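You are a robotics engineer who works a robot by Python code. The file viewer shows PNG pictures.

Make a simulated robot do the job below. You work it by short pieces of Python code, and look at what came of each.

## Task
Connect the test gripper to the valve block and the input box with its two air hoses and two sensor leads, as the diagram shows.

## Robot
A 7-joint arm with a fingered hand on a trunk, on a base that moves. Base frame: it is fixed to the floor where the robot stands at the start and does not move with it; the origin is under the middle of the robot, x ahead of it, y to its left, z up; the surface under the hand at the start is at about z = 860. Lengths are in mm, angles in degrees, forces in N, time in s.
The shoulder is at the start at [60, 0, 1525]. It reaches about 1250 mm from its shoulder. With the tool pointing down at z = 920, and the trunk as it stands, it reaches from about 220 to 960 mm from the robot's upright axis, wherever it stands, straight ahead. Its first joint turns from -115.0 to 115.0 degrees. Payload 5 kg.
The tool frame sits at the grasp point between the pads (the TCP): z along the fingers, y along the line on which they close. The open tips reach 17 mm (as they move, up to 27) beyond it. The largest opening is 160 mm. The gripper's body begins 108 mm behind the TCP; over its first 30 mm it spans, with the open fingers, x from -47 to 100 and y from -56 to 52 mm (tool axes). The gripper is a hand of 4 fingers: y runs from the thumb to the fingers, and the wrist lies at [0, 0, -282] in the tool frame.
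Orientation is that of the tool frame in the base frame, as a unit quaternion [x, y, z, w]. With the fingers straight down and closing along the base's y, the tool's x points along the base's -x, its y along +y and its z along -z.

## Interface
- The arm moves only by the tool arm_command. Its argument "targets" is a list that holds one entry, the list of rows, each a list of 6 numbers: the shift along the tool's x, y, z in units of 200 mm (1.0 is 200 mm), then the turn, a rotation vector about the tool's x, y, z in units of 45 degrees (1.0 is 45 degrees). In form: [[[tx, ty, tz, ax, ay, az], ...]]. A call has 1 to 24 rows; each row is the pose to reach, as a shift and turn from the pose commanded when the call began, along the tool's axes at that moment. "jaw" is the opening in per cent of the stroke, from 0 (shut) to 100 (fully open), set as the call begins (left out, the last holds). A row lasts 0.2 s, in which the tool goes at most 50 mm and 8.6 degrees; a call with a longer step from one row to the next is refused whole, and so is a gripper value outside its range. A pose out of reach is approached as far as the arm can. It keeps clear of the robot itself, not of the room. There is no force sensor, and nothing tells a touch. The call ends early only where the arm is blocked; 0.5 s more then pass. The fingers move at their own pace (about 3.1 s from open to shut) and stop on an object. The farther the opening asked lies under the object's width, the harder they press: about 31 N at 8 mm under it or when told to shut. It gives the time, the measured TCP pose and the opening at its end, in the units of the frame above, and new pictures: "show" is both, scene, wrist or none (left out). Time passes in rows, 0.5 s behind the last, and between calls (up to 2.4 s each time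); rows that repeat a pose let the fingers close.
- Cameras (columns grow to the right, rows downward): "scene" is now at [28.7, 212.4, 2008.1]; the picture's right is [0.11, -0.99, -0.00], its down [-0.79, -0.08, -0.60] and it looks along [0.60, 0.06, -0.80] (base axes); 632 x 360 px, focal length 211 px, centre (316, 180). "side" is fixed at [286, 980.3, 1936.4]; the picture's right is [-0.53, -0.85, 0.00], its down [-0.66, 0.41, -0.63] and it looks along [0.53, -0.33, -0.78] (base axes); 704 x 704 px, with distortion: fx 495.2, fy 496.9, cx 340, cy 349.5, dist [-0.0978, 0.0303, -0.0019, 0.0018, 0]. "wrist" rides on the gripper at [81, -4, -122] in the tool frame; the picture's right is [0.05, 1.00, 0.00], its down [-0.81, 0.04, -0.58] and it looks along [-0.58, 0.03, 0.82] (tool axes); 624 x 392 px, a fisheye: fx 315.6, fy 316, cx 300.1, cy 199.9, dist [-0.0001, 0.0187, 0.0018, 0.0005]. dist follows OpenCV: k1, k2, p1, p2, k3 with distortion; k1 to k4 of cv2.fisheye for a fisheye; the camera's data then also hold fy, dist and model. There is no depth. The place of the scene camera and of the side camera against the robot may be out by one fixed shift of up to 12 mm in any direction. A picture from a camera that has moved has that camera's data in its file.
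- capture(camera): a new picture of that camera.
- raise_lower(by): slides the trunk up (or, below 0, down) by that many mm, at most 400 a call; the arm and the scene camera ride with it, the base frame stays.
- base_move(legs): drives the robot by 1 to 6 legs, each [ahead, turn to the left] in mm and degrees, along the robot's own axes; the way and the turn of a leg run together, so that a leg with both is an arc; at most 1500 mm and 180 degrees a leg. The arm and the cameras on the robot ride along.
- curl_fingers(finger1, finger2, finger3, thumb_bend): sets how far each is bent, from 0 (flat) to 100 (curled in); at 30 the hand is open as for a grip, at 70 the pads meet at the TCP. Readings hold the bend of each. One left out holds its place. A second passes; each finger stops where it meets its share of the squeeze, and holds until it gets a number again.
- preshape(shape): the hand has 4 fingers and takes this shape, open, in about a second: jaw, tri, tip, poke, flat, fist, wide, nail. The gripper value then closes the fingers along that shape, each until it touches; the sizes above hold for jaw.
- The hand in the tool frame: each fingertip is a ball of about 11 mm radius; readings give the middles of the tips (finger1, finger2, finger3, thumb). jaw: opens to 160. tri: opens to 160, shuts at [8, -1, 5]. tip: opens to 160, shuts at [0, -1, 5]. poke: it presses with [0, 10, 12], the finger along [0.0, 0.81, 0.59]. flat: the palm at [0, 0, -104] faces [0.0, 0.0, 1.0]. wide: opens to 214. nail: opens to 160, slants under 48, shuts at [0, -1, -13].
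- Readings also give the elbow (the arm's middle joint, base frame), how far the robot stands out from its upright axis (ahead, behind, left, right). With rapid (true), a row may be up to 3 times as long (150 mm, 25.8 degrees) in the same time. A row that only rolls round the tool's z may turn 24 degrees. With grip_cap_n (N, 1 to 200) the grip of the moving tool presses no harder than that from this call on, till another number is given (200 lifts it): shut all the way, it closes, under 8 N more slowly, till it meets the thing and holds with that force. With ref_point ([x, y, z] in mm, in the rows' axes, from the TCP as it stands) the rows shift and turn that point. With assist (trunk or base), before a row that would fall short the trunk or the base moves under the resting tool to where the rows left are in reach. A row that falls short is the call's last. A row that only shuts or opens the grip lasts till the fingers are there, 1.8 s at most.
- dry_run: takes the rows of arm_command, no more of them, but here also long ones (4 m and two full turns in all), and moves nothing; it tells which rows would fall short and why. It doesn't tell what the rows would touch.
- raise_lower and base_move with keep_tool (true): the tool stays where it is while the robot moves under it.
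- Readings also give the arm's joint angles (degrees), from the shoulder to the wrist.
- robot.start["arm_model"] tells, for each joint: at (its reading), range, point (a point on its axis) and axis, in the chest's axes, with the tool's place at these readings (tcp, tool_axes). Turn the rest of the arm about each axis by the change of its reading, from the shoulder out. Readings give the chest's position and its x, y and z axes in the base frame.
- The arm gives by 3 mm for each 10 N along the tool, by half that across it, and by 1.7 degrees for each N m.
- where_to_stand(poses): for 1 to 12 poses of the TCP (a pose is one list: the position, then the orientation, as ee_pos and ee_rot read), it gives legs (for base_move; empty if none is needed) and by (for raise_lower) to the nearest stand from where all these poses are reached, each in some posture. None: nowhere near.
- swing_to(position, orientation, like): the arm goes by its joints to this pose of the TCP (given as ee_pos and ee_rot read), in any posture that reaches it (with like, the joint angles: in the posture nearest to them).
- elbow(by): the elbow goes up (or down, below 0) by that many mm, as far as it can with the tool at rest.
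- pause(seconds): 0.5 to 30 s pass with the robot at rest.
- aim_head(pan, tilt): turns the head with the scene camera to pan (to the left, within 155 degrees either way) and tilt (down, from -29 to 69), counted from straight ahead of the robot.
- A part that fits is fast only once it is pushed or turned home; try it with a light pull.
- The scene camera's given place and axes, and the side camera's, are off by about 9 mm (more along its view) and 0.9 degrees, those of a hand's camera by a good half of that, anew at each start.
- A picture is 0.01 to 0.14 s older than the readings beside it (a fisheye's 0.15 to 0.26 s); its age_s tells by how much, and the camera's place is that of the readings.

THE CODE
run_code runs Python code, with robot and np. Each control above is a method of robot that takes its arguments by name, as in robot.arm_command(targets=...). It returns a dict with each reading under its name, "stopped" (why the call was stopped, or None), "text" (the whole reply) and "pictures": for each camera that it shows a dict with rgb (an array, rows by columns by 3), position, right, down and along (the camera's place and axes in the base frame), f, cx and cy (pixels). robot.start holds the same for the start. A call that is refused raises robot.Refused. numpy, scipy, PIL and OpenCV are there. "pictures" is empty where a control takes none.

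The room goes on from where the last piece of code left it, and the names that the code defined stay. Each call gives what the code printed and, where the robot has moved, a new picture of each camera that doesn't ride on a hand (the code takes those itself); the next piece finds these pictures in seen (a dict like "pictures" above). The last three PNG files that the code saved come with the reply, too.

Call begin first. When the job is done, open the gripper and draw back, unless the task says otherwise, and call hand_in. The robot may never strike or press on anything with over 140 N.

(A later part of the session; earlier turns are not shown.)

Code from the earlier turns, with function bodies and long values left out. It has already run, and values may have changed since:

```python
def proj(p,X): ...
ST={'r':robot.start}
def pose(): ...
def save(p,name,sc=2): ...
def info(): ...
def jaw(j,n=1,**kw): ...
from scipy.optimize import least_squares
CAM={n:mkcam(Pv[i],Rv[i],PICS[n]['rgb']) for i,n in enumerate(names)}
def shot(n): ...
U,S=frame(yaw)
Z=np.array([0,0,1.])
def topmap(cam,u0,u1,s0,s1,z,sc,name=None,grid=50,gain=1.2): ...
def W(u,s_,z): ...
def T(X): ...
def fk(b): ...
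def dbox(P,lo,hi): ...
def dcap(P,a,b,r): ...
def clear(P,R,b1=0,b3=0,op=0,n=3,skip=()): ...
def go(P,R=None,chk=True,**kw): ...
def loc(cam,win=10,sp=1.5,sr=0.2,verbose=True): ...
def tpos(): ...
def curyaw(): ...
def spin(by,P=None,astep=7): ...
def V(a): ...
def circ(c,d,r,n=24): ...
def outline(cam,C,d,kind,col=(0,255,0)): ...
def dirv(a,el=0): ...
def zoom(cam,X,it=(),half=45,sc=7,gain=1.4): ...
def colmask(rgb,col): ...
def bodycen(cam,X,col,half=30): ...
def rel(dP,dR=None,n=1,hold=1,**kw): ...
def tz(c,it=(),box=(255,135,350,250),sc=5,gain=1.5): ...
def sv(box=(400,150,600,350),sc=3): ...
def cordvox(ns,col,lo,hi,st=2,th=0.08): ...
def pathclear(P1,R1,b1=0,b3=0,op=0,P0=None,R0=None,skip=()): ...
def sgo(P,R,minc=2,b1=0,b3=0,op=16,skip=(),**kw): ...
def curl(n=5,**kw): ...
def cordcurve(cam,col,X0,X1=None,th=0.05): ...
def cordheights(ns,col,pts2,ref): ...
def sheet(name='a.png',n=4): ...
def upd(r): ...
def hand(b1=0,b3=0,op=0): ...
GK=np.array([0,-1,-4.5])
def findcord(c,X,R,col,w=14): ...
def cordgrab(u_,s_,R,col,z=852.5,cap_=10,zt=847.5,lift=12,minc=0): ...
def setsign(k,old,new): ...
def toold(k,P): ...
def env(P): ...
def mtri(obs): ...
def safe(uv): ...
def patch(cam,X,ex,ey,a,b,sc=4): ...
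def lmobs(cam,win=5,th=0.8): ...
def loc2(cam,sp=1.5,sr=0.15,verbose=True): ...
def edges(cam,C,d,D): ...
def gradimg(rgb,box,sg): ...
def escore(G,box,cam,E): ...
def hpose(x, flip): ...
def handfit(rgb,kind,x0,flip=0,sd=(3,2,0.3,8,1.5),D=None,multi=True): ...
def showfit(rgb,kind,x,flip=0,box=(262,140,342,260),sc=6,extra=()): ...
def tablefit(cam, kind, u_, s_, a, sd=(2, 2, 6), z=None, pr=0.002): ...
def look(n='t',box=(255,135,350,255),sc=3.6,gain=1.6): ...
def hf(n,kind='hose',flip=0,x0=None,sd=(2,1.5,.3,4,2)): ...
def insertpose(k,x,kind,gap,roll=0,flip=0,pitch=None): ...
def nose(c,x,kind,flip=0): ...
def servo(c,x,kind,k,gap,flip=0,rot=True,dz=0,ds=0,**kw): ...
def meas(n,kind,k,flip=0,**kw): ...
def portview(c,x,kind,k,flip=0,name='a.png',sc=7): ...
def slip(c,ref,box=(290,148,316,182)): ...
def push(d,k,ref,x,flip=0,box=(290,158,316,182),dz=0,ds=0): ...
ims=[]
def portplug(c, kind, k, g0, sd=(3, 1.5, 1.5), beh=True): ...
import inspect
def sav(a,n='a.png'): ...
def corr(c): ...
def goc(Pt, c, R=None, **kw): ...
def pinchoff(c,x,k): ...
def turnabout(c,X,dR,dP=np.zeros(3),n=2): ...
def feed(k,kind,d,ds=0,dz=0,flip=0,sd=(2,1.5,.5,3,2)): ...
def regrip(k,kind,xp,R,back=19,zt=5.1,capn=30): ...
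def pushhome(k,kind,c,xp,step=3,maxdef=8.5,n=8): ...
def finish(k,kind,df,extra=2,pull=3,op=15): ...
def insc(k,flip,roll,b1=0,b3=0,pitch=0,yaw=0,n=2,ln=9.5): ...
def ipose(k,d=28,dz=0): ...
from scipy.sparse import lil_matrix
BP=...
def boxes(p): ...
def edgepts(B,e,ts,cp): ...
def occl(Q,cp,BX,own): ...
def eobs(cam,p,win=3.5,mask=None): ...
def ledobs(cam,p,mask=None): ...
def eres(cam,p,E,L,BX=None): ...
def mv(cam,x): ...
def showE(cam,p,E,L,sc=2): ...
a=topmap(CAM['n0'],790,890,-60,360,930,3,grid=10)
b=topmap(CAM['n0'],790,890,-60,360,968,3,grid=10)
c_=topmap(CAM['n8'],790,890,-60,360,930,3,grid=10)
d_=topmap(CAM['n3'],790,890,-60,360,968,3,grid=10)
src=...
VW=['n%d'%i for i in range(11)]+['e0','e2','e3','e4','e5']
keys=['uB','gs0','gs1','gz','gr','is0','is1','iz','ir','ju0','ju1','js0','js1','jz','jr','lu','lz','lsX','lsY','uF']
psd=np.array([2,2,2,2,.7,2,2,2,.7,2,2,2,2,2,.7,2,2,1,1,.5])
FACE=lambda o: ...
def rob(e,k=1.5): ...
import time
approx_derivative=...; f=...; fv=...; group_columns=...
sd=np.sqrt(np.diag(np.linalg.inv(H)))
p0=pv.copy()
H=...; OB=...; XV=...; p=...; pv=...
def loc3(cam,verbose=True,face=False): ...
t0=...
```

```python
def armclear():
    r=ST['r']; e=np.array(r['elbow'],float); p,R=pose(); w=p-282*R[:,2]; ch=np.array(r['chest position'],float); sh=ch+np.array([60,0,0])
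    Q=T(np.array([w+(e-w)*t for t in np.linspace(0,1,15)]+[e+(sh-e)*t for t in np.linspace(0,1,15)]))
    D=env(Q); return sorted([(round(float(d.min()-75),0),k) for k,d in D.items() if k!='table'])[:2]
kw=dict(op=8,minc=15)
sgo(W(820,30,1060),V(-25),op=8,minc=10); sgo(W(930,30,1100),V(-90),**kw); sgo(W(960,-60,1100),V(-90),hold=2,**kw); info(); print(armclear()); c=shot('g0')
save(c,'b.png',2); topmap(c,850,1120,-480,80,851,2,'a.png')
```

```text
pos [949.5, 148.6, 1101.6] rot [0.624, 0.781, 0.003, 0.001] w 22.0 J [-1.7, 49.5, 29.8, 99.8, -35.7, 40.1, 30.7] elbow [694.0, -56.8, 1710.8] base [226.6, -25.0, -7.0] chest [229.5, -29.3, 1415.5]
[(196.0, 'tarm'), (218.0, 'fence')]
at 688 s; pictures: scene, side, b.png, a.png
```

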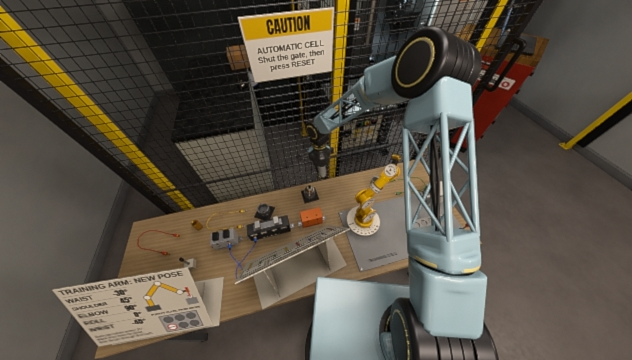

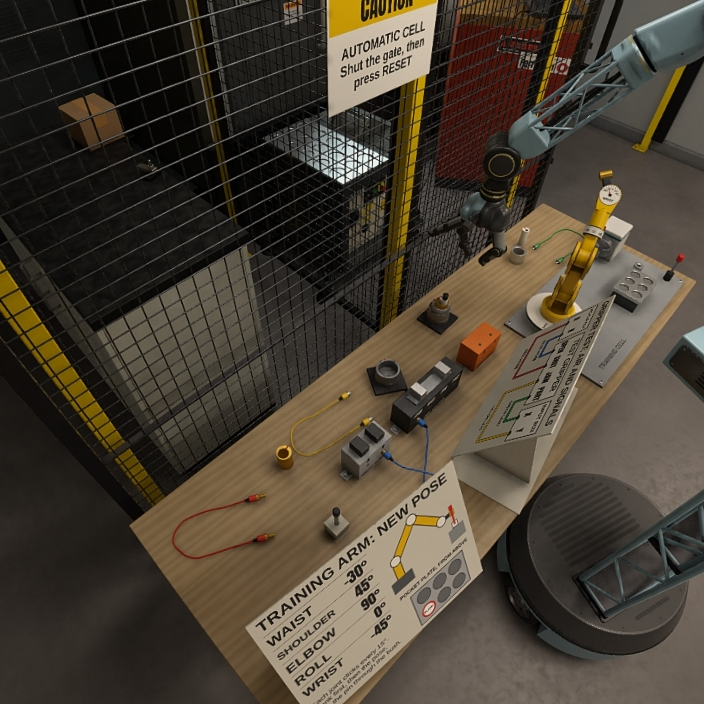

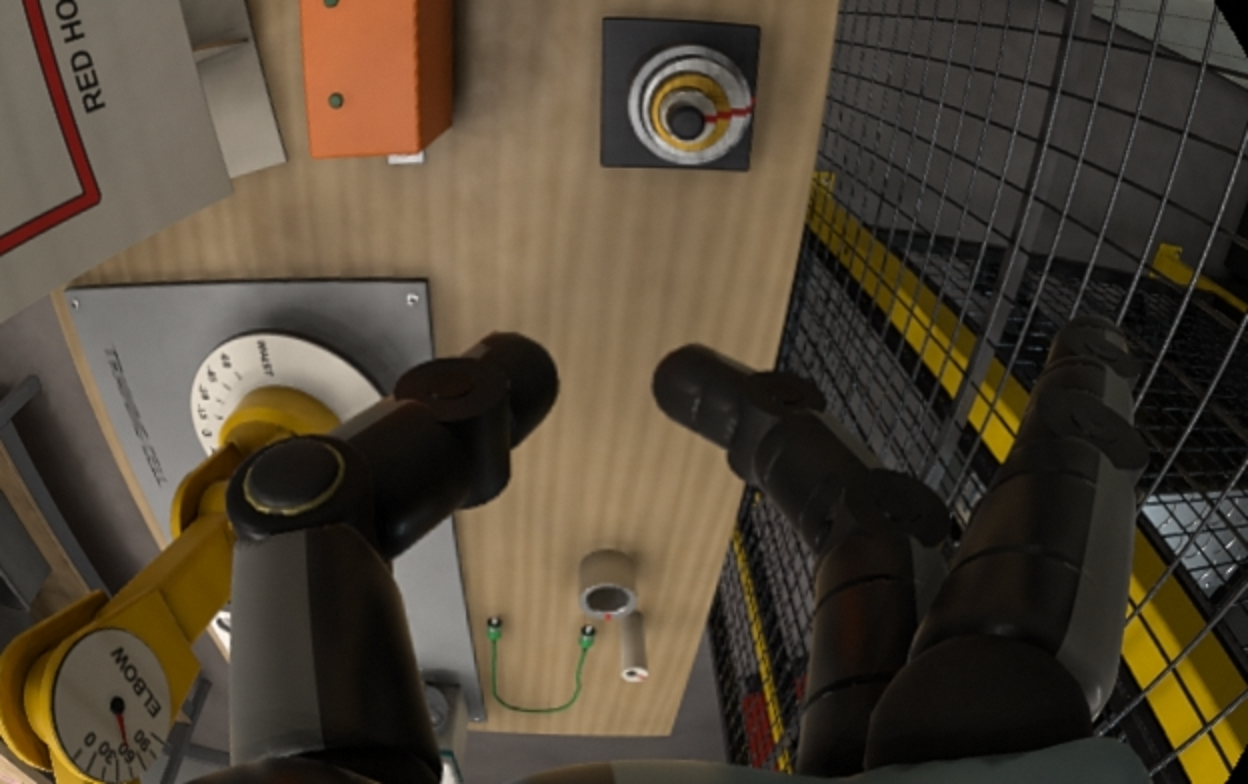

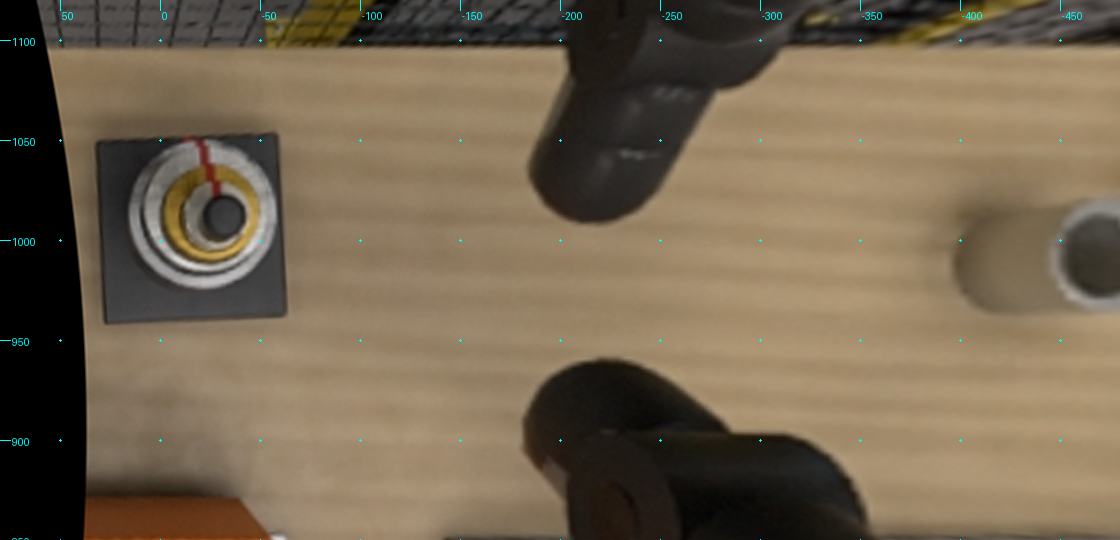

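```python
_env2=env
def env(P):
    D=_env2(P); D['tool']=np.minimum(dbox(P,[958,-63,850],[1054,31,860]),dcap(P,(1006,-15,850),(1006,-15,930),33)); return D
kw=dict(op=8,minc=30)
sgo(W(980,-250,1150),V(-90),**kw); print(armclear()); 
sgo(W(980,-420,1150),V(-110),**kw); print(armclear()); info()
sgo(W(950,-560,1080),V(-130),hold=2,**kw); print(armclear()); info(); c=shot('g1')
save(c,'b.png',2); topmap(c,800,1100,-780,-420,853,3,'a.png',grid=20)
```

```text
go: off by [-0.1  3.6 -2.1]
[(143.0, 'tarm'), (193.0, 'fence')]
go: off by [-0.6 -1.7  2.6]
[(135.0, 'tarm'), (197.0, 'fence')]
pos [1047.4, -198.0, 1152.6] rot [0.752, 0.659, 0.0, 0.003] w 22.0 J [22.5, 52.2, 28.8, 83.8, -29.5, 51.3, 15.5] elbow [662.6, -230.8, 1688.7] base [226.6, -25.0, -7.0] chest [229.4, -29.8, 1415.1]
[(143.0, 'tarm'), (227.0, 'fence')]
pos [1047.5, -340.3, 1079.2] rot [0.855, 0.519, 0.001, -0.001] w 22.0 J [27.5, 60.7, 22.9, 74.0, -26.0, 50.6, 21.5] elbow [673.1, -280.7, 1625.5] base [226.6, -25.0, -7.0] chest [228.7, -29.4, 1414.3]
at 692 s; pictures: scene, side, b.png, a.png
```

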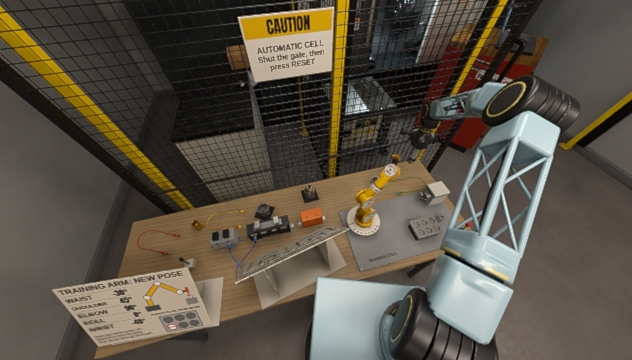

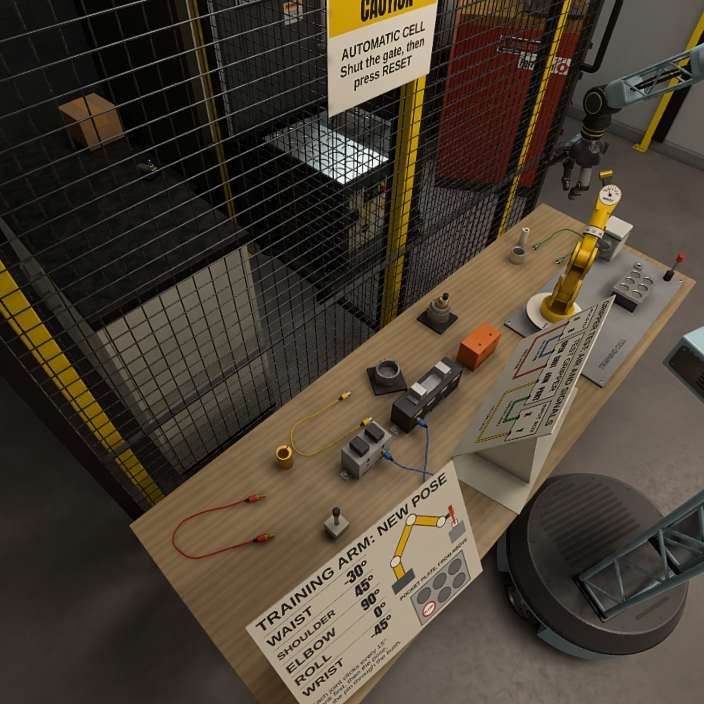

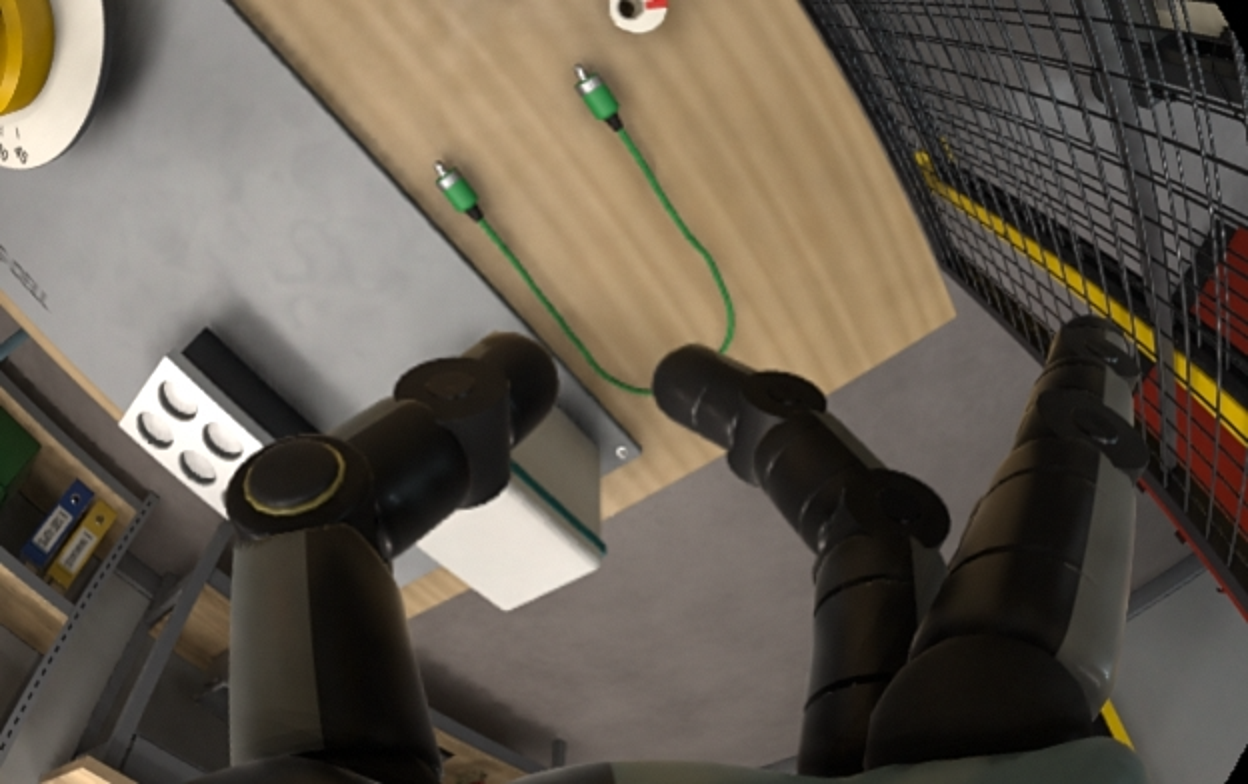

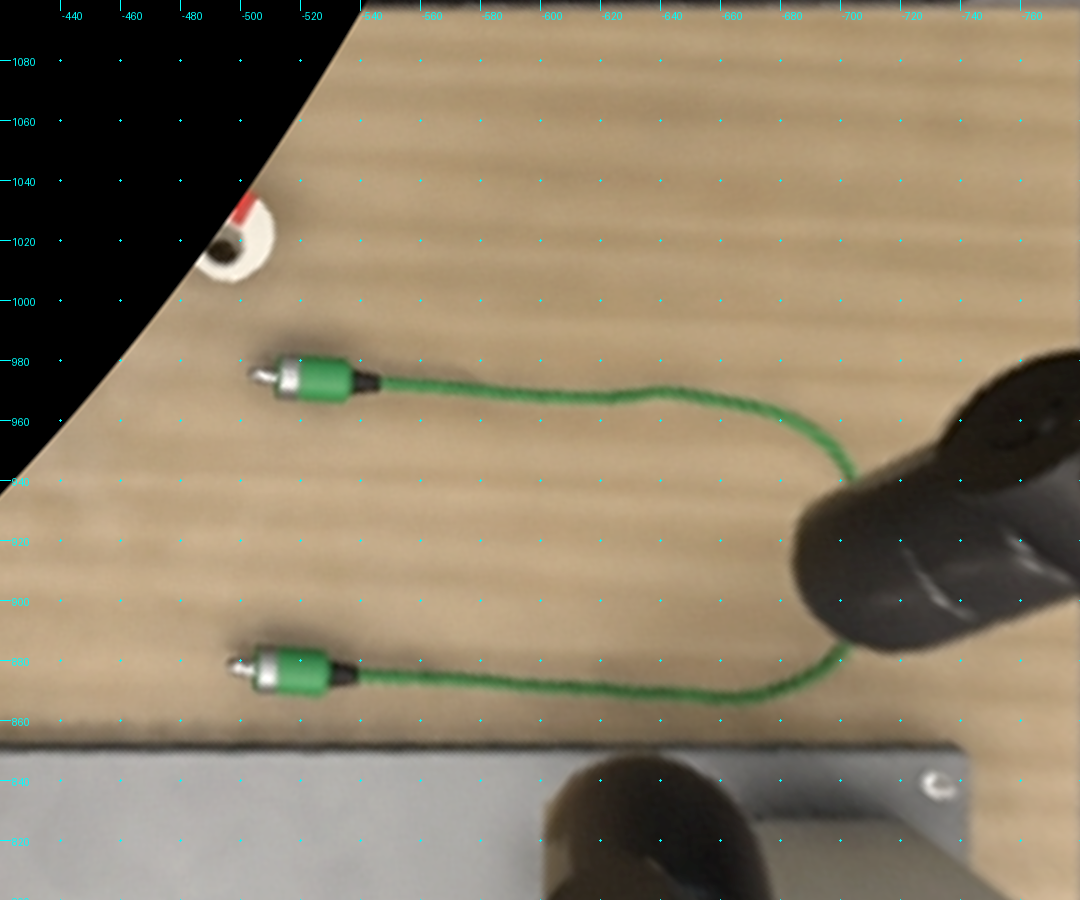

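```python
ims.clear()
upd(robot.preshape(shape='nail')); jaw(11,1); print(ST['r']['width'],ST['r']['shape'])
R=V(-183); print(clear(W(914,-711,848),R,0,0,0,4))
sgo(W(925,-690,1020),R,op=0,minc=15); print(armclear()); info()
sgo(W(914,-711,930),R,op=0,minc=15,hold=2); c=shot('g2'); print(armclear()); topmap(c,850,980,-770,-650,853,5,'b.png',grid=10)
```

```text
17.1 nail
[(3.5, 'table', 'f1'), (24.5, 'wbox', 'palm'), (46.9, 'tarm', 'f2'), (151.8, 'stick', 'th')]
[(176.0, 'tarm'), (249.0, 'fence')]
pos [1053.4, -471.6, 1021.1] rot [0.997, 0.082, -0.002, -0.001] w 17.3 J [27.5, 70.5, 11.7, 56.5, -13.7, 54.4, 57.8] elbow [690.3, -308.2, 1538.8] base [226.6, -25.0, -7.0] chest [230.3, -29.8, 1412.8]
[(152.0, 'tarm'), (191.0, 'wbox')]
at 700 s; pictures: scene, side, b.png
```

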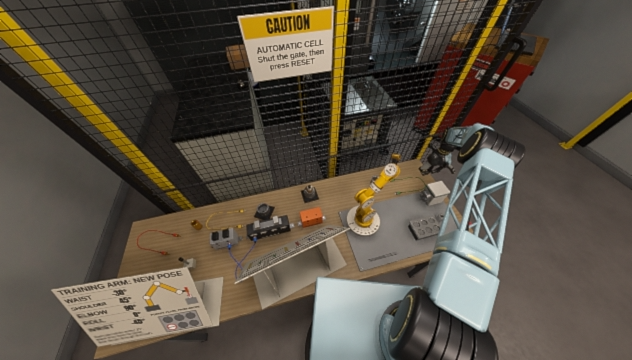

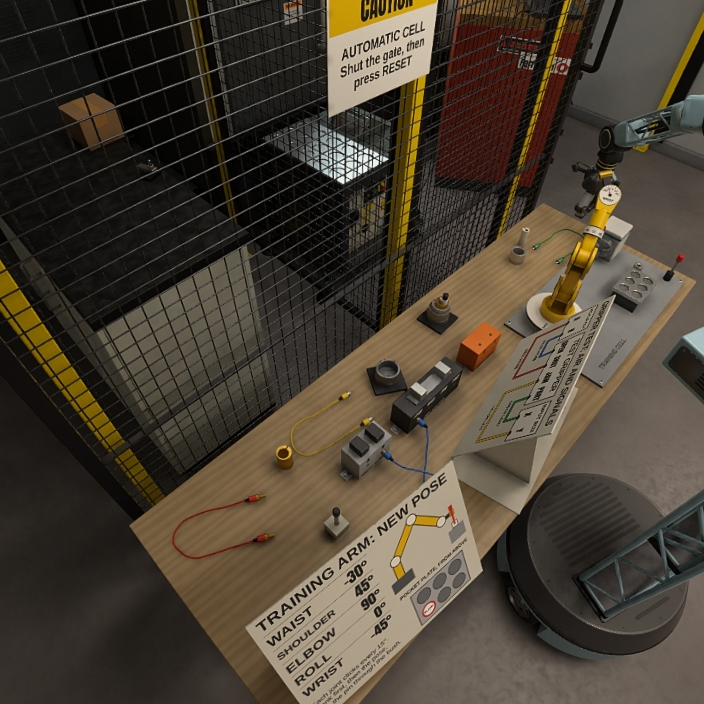

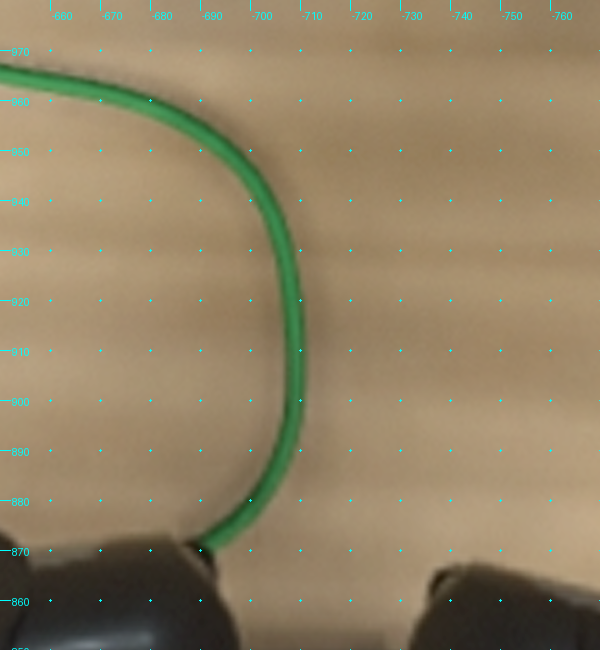

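```python
ims.clear()
R=V(-180); cordgrab(912,-709,R,'green'); print(armclear()); sheet('a.png',3) if len({i.shape for i in ims})==1 else sav(np.hstack([i[:396,:342] for i in ims]))
```

```text
cord at [ 912.  -708.8  852.5] skew 2.5
t 702.5 [ 910.9 -710.8  849. ] 17.6 [0.2, 19.0, -11.6] [-0.2, -22.1, -13.3] [2.0, 71.0, 2.0, 56.0]
t 705.0 [ 911.2 -709.8  858.1] 128.0 [0.0, 13.4, -9.8] [-0.9, -14.9, -12.7] [2.0, 73.0, 0.0, 60.0]
[(120.0, 'wbox'), (132.0, 'tarm')]
at 705 s; pictures: scene, side, a.png
```

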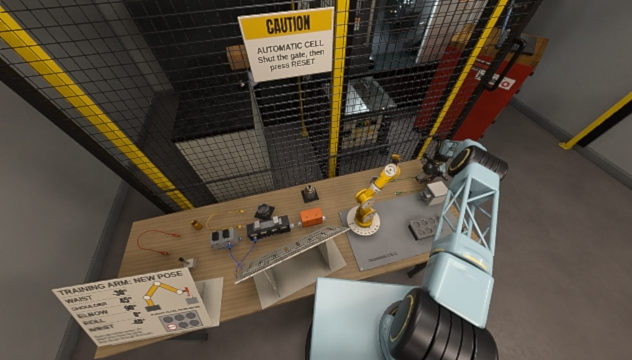

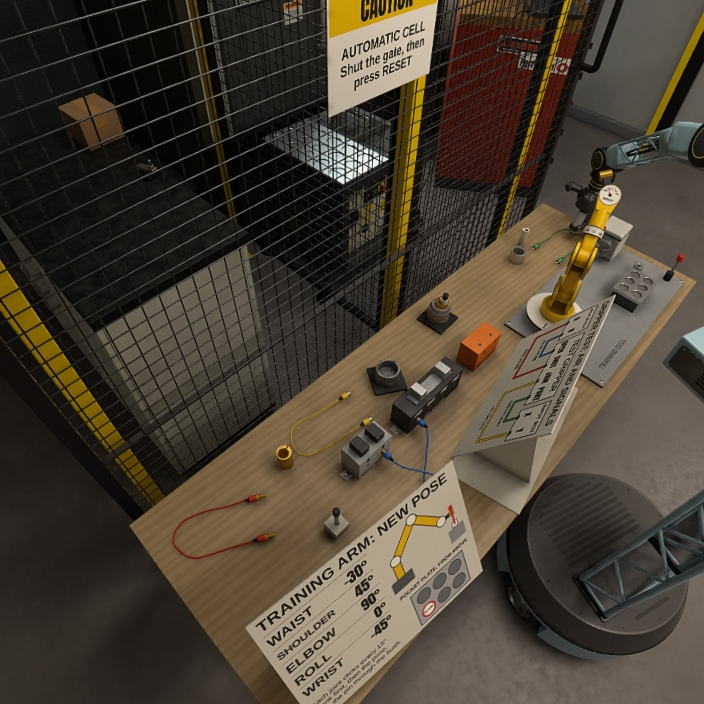

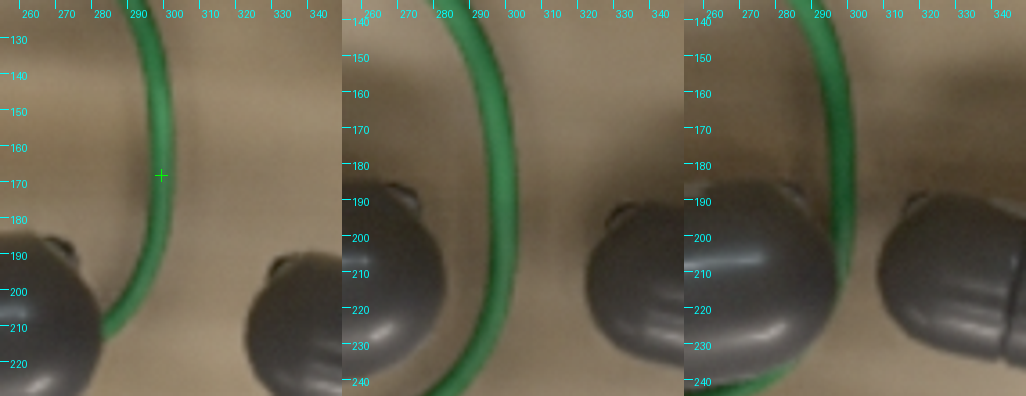

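```python
ims.clear()
rel(25*Z+5*S,n=3); c=look('t'); save(c,'b.png',2); sheet('a.png',1)
```

```text
t 706.0 [ 911.7 -704.9  884.3] 128.0 [0.0, 13.4, -9.8] [-0.9, -14.9, -12.7] [2.0, 73.0, 0.0, 60.0]
at 706 s; pictures: scene, side, b.png, a.png
```

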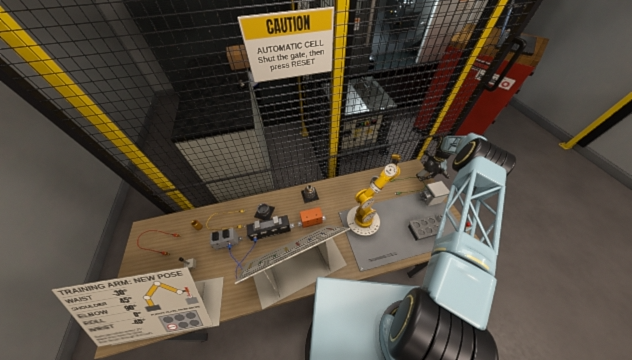

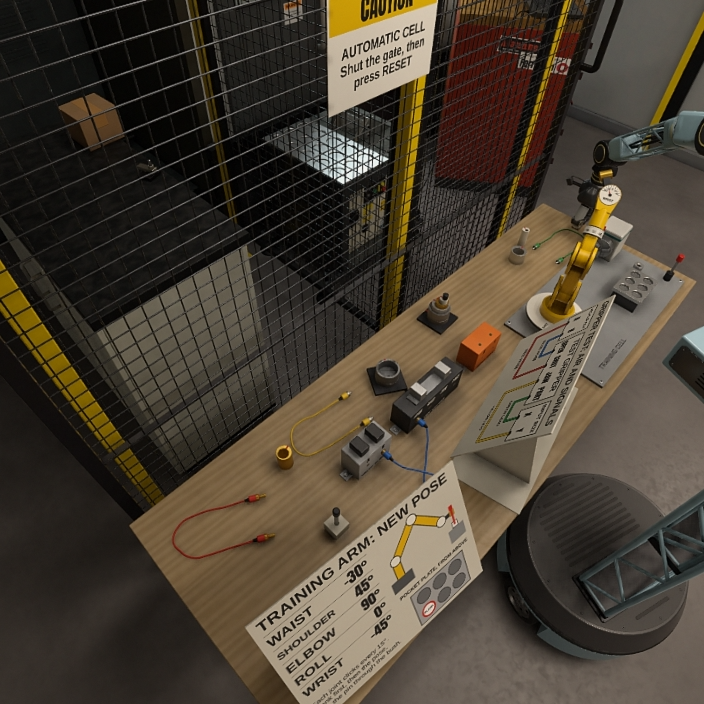

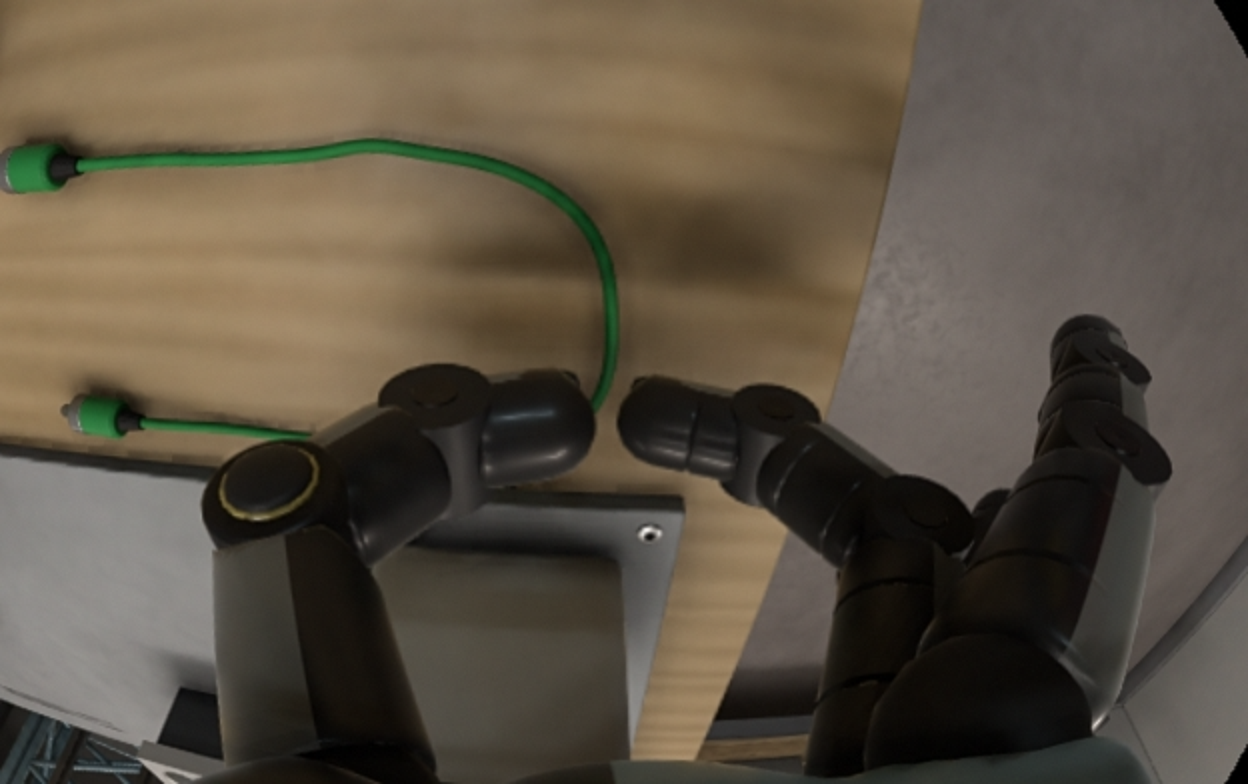

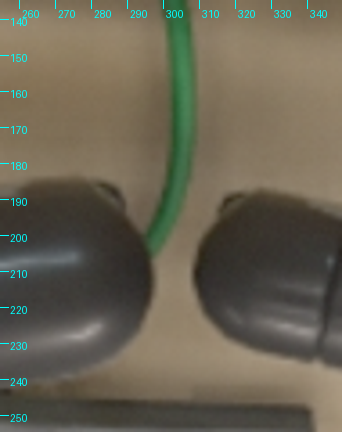

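```python
ims.clear()
jaw(11,1); c=shot('cg'); X,a=findcord(c,W(912,-709,852.5),R,'green'); print(T(X),a)
P=X-R@GK; P[2]=849.3; go(P,R,step=8,hold=2); look()
jaw(0,1,grip_cap_n=18); look(); jaw(0,3); look(); sheet('a.png',3)
```

```text
[ 912.  -709.3  852.5] 2.536168822671153
t 708.4 [ 911.4 -711.3  849. ] 17.3 [-0.3, 18.7, -12.5] [0.2, -22.6, -14.0] [2.0, 71.0, 1.0, 56.0]
t 709.7 [ 911.3 -711.6  850.7] 0.0 [-0.6, 8.2, -10.1] [-0.9, -11.6, -13.0] [2.0, 75.0, 1.0, 84.0]
t 710.8 [ 911.2 -711.5  851.2] 0.0 [0.1, 7.0, -10.4] [-0.1, -11.4, -13.0] [18.0, 75.0, 18.0, 84.0]
at 711 s; pictures: scene, side, a.png
```

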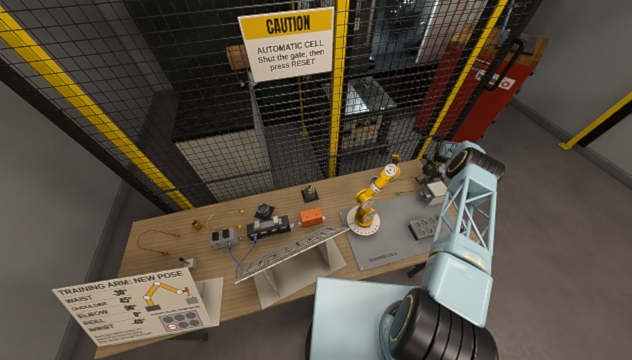

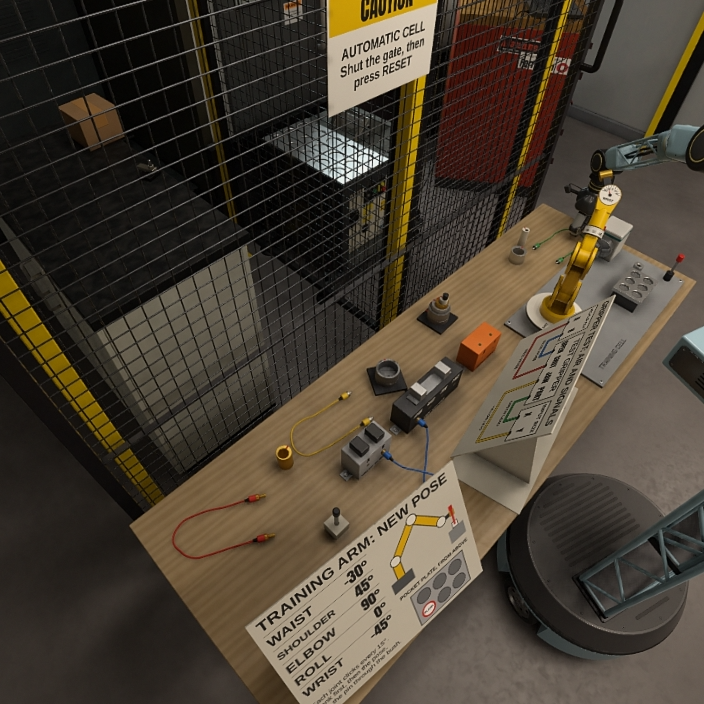

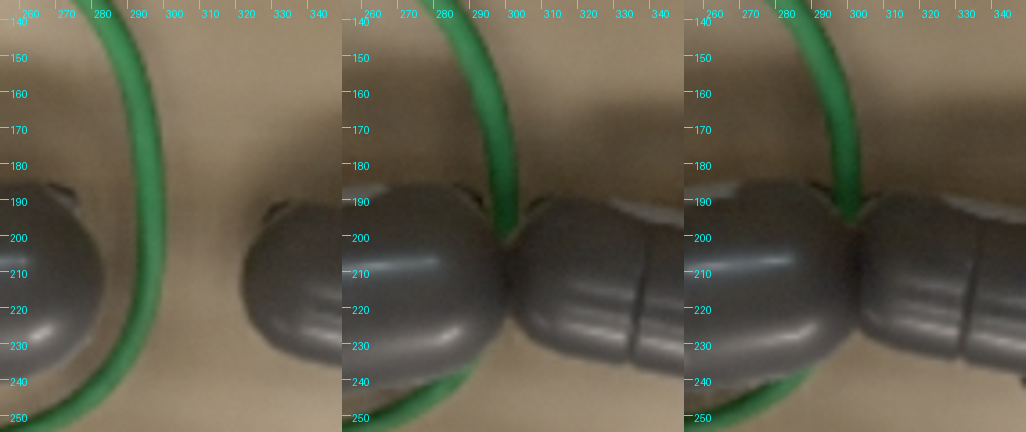

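```python
ims.clear()
upd(robot.curl_fingers(finger1=0,finger3=0)); rel(12*Z,n=2); look(); rel(35*Z+10*S,n=3); c=look('t'); save(c,'b.png',2); sheet('a.png',2)
```

```text
t 712.9 [ 910.9 -711.   860.5] 126.1 [0.1, 7.0, -10.4] [-0.1, -11.4, -13.0] [0.0, 75.0, 1.0, 84.0]
t 714.1 [ 911.5 -701.1  895.3] 126.1 [0.1, 7.0, -10.4] [-0.1, -11.4, -13.0] [0.0, 75.0, 1.0, 84.0]
at 714 s; pictures: scene, side, b.png, a.png
```

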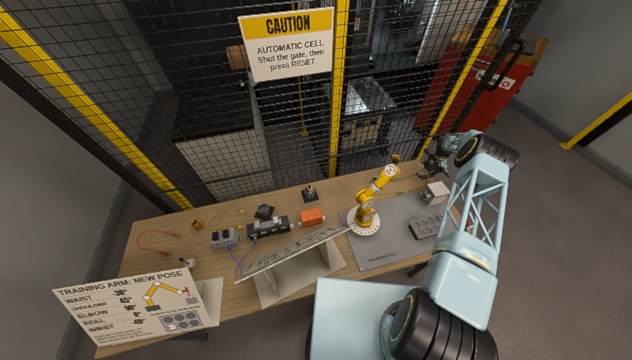

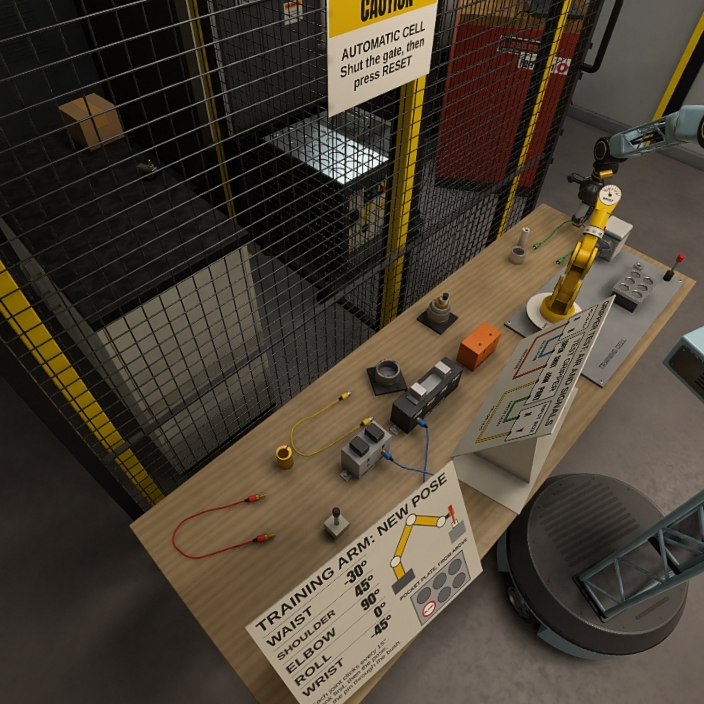

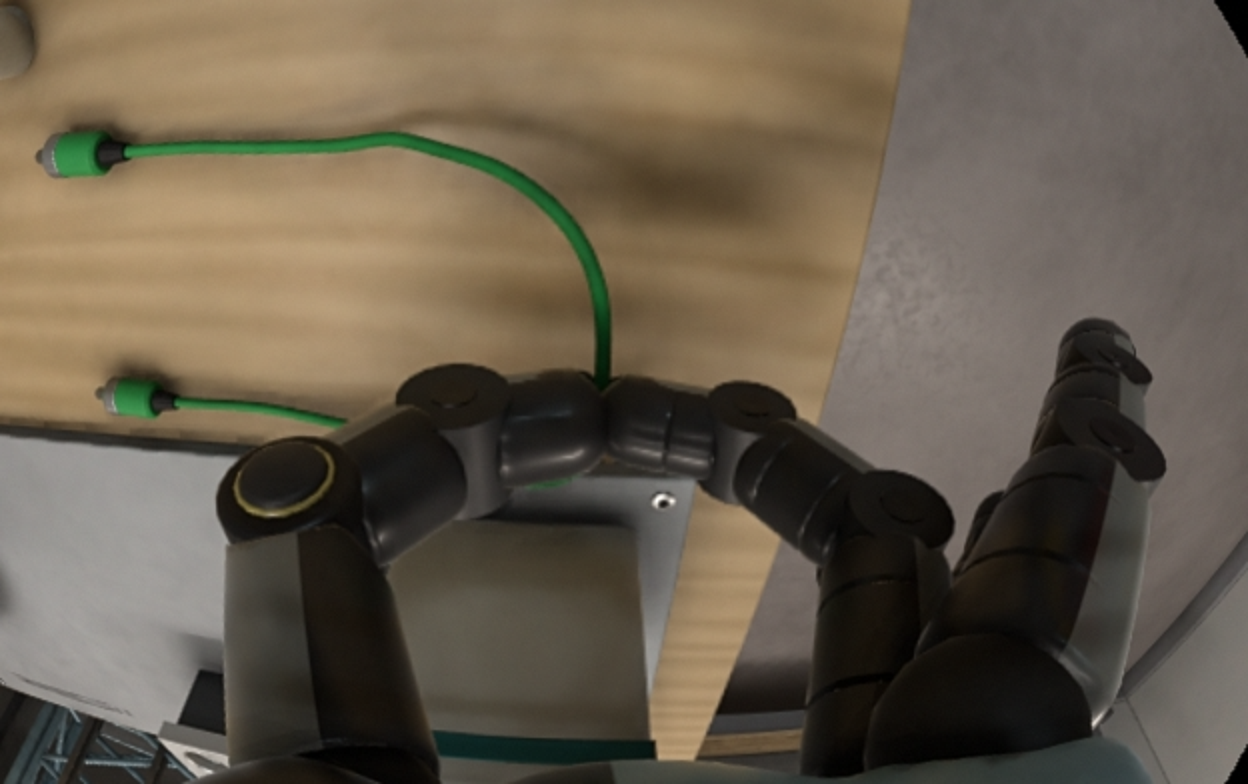

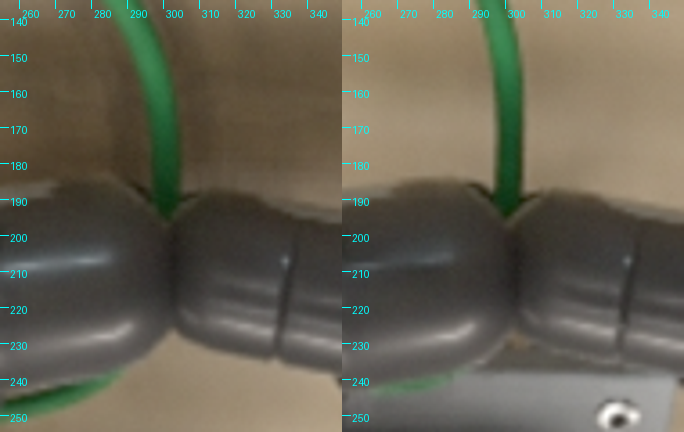

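```python
ims.clear()
_env3=env
def env(P):
    D=_env3(P); D['ring']=np.maximum(np.hypot(P[:,0]-988,P[:,1]+420)-28,P[:,2]-892); return D
kw=dict(op=0,minc=20)
sgo(W(918,-650,985),R,step=25,**kw); sgo(W(925,-585,1060),R,step=25,**kw); sgo(W(930,-560,1120),R,step=15,**kw); sgo(W(945,-555,1180),R,step=15,hold=1,**kw)
c=look('t'); print(armclear()); save(c,'b.png',2); sav(sv((470,80,670,300),4))
```

```text
t 720.9 [ 944.5 -555.  1180. ] 126.1 [0.1, 7.0, -10.4] [-0.1, -11.4, -13.0] [0.0, 75.0, 1.0, 84.0]
[(198.0, 'tarm'), (230.0, 'fence')]
at 722 s; pictures: scene, side, b.png, a.png
```

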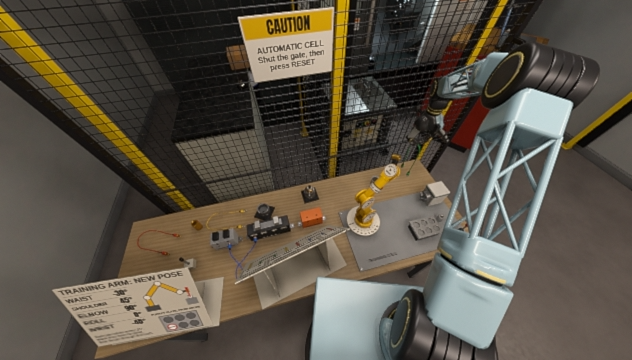

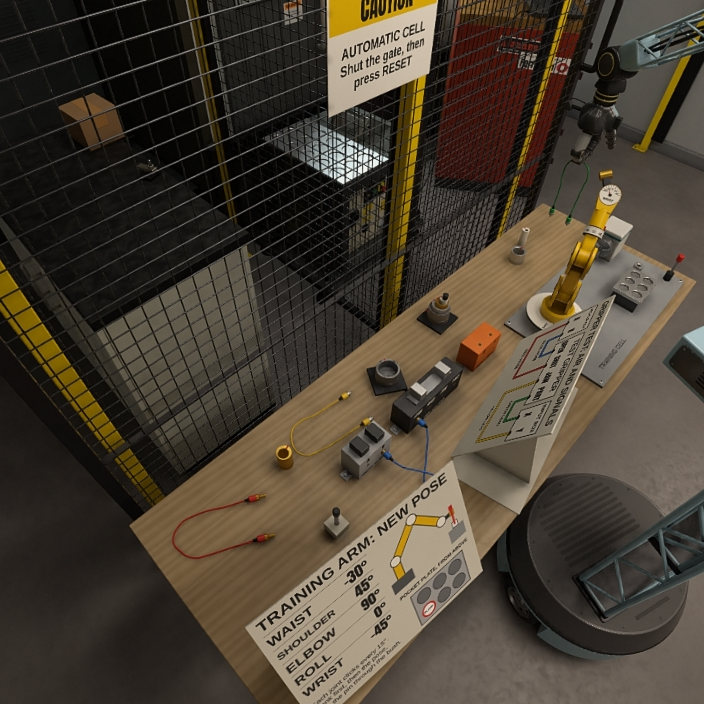

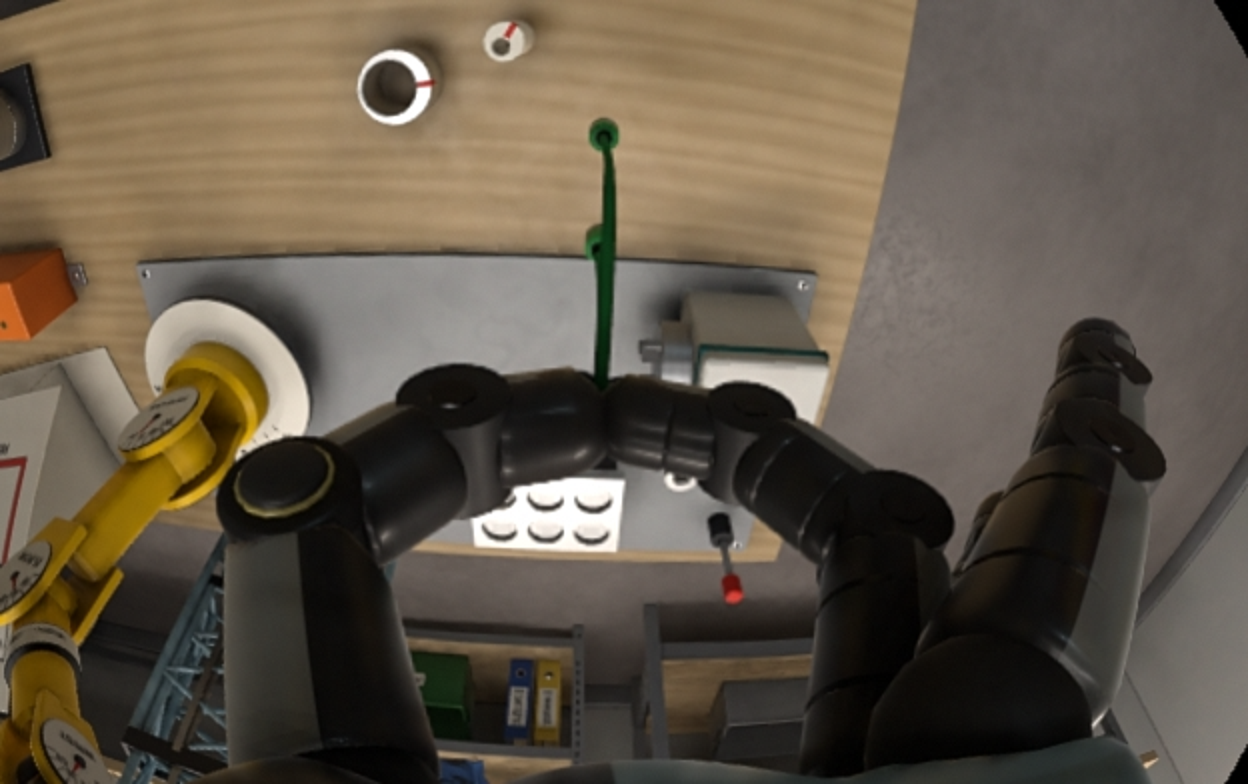

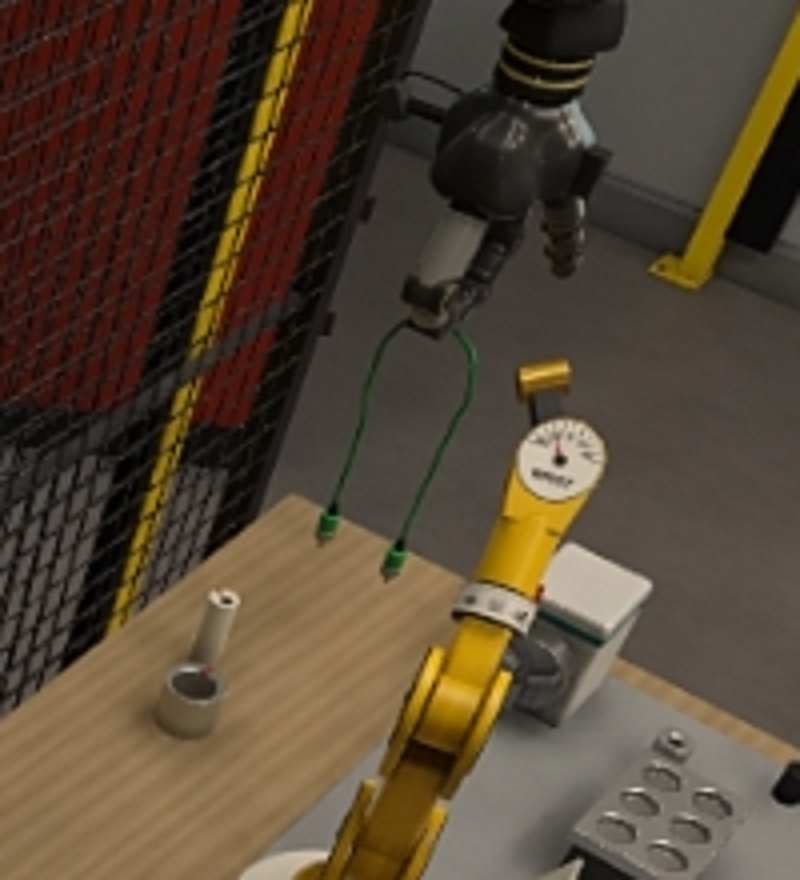

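```python
ims.clear()
print(pathclear(W(965,-420,1180),R),pathclear(W(960,-200,1180),R,P0=W(965,-420,1180),R0=R))
kw=dict(op=0,minc=25)
sgo(W(965,-420,1180),R,step=25,**kw); sgo(W(960,-200,1180),R,step=25,**kw); sgo(W(945,-100,1150),R,step=15,hold=3,**kw); print(armclear())
sgo(W(945,-100,1105),R,step=10,hold=1,**kw)
c=look('t'); save(c,'b.png',2); sav(sv((400,150,600,370),4))
for P,Rr in ((W(945,-150,1040),R),(W(945,-230,980),R),(W(945,-290,905),V(-185)),(W(945,-300,880),V(-195))): print(clear(P,Rr,0,0,0,3))
```

```text
(89.1, 'tarm', 'palm', np.float64(1.0)) (80.2, 'tarm', 'palm', np.float64(0.48))
[(198.0, 'tarm'), (230.0, 'fence')]
t 731.0 [ 945.5 -100.  1104.9] 126.1 [0.1, 7.0, -10.4] [-0.1, -11.4, -13.0] [0.0, 75.0, 1.0, 84.0]
[(110.9, 'tarm', 'f3'), (122.0, 'tool', 'th'), (146.0, 'inbox', 'th')]
[(71.8, 'tarm', 'wrist'), (93.5, 'ring', 'f1'), (133.7, 'table', 'th')]
[(18.5, 'ring', 'f1'), (58.7, 'table', 'th'), (66.5, 'stick', 'f1')]
[(5.5, 'ring', 'f1'), (33.7, 'table', 'th'), (37.8, 'tarm', 'f3')]
at 732 s; pictures: scene, side, b.png, a.png
```

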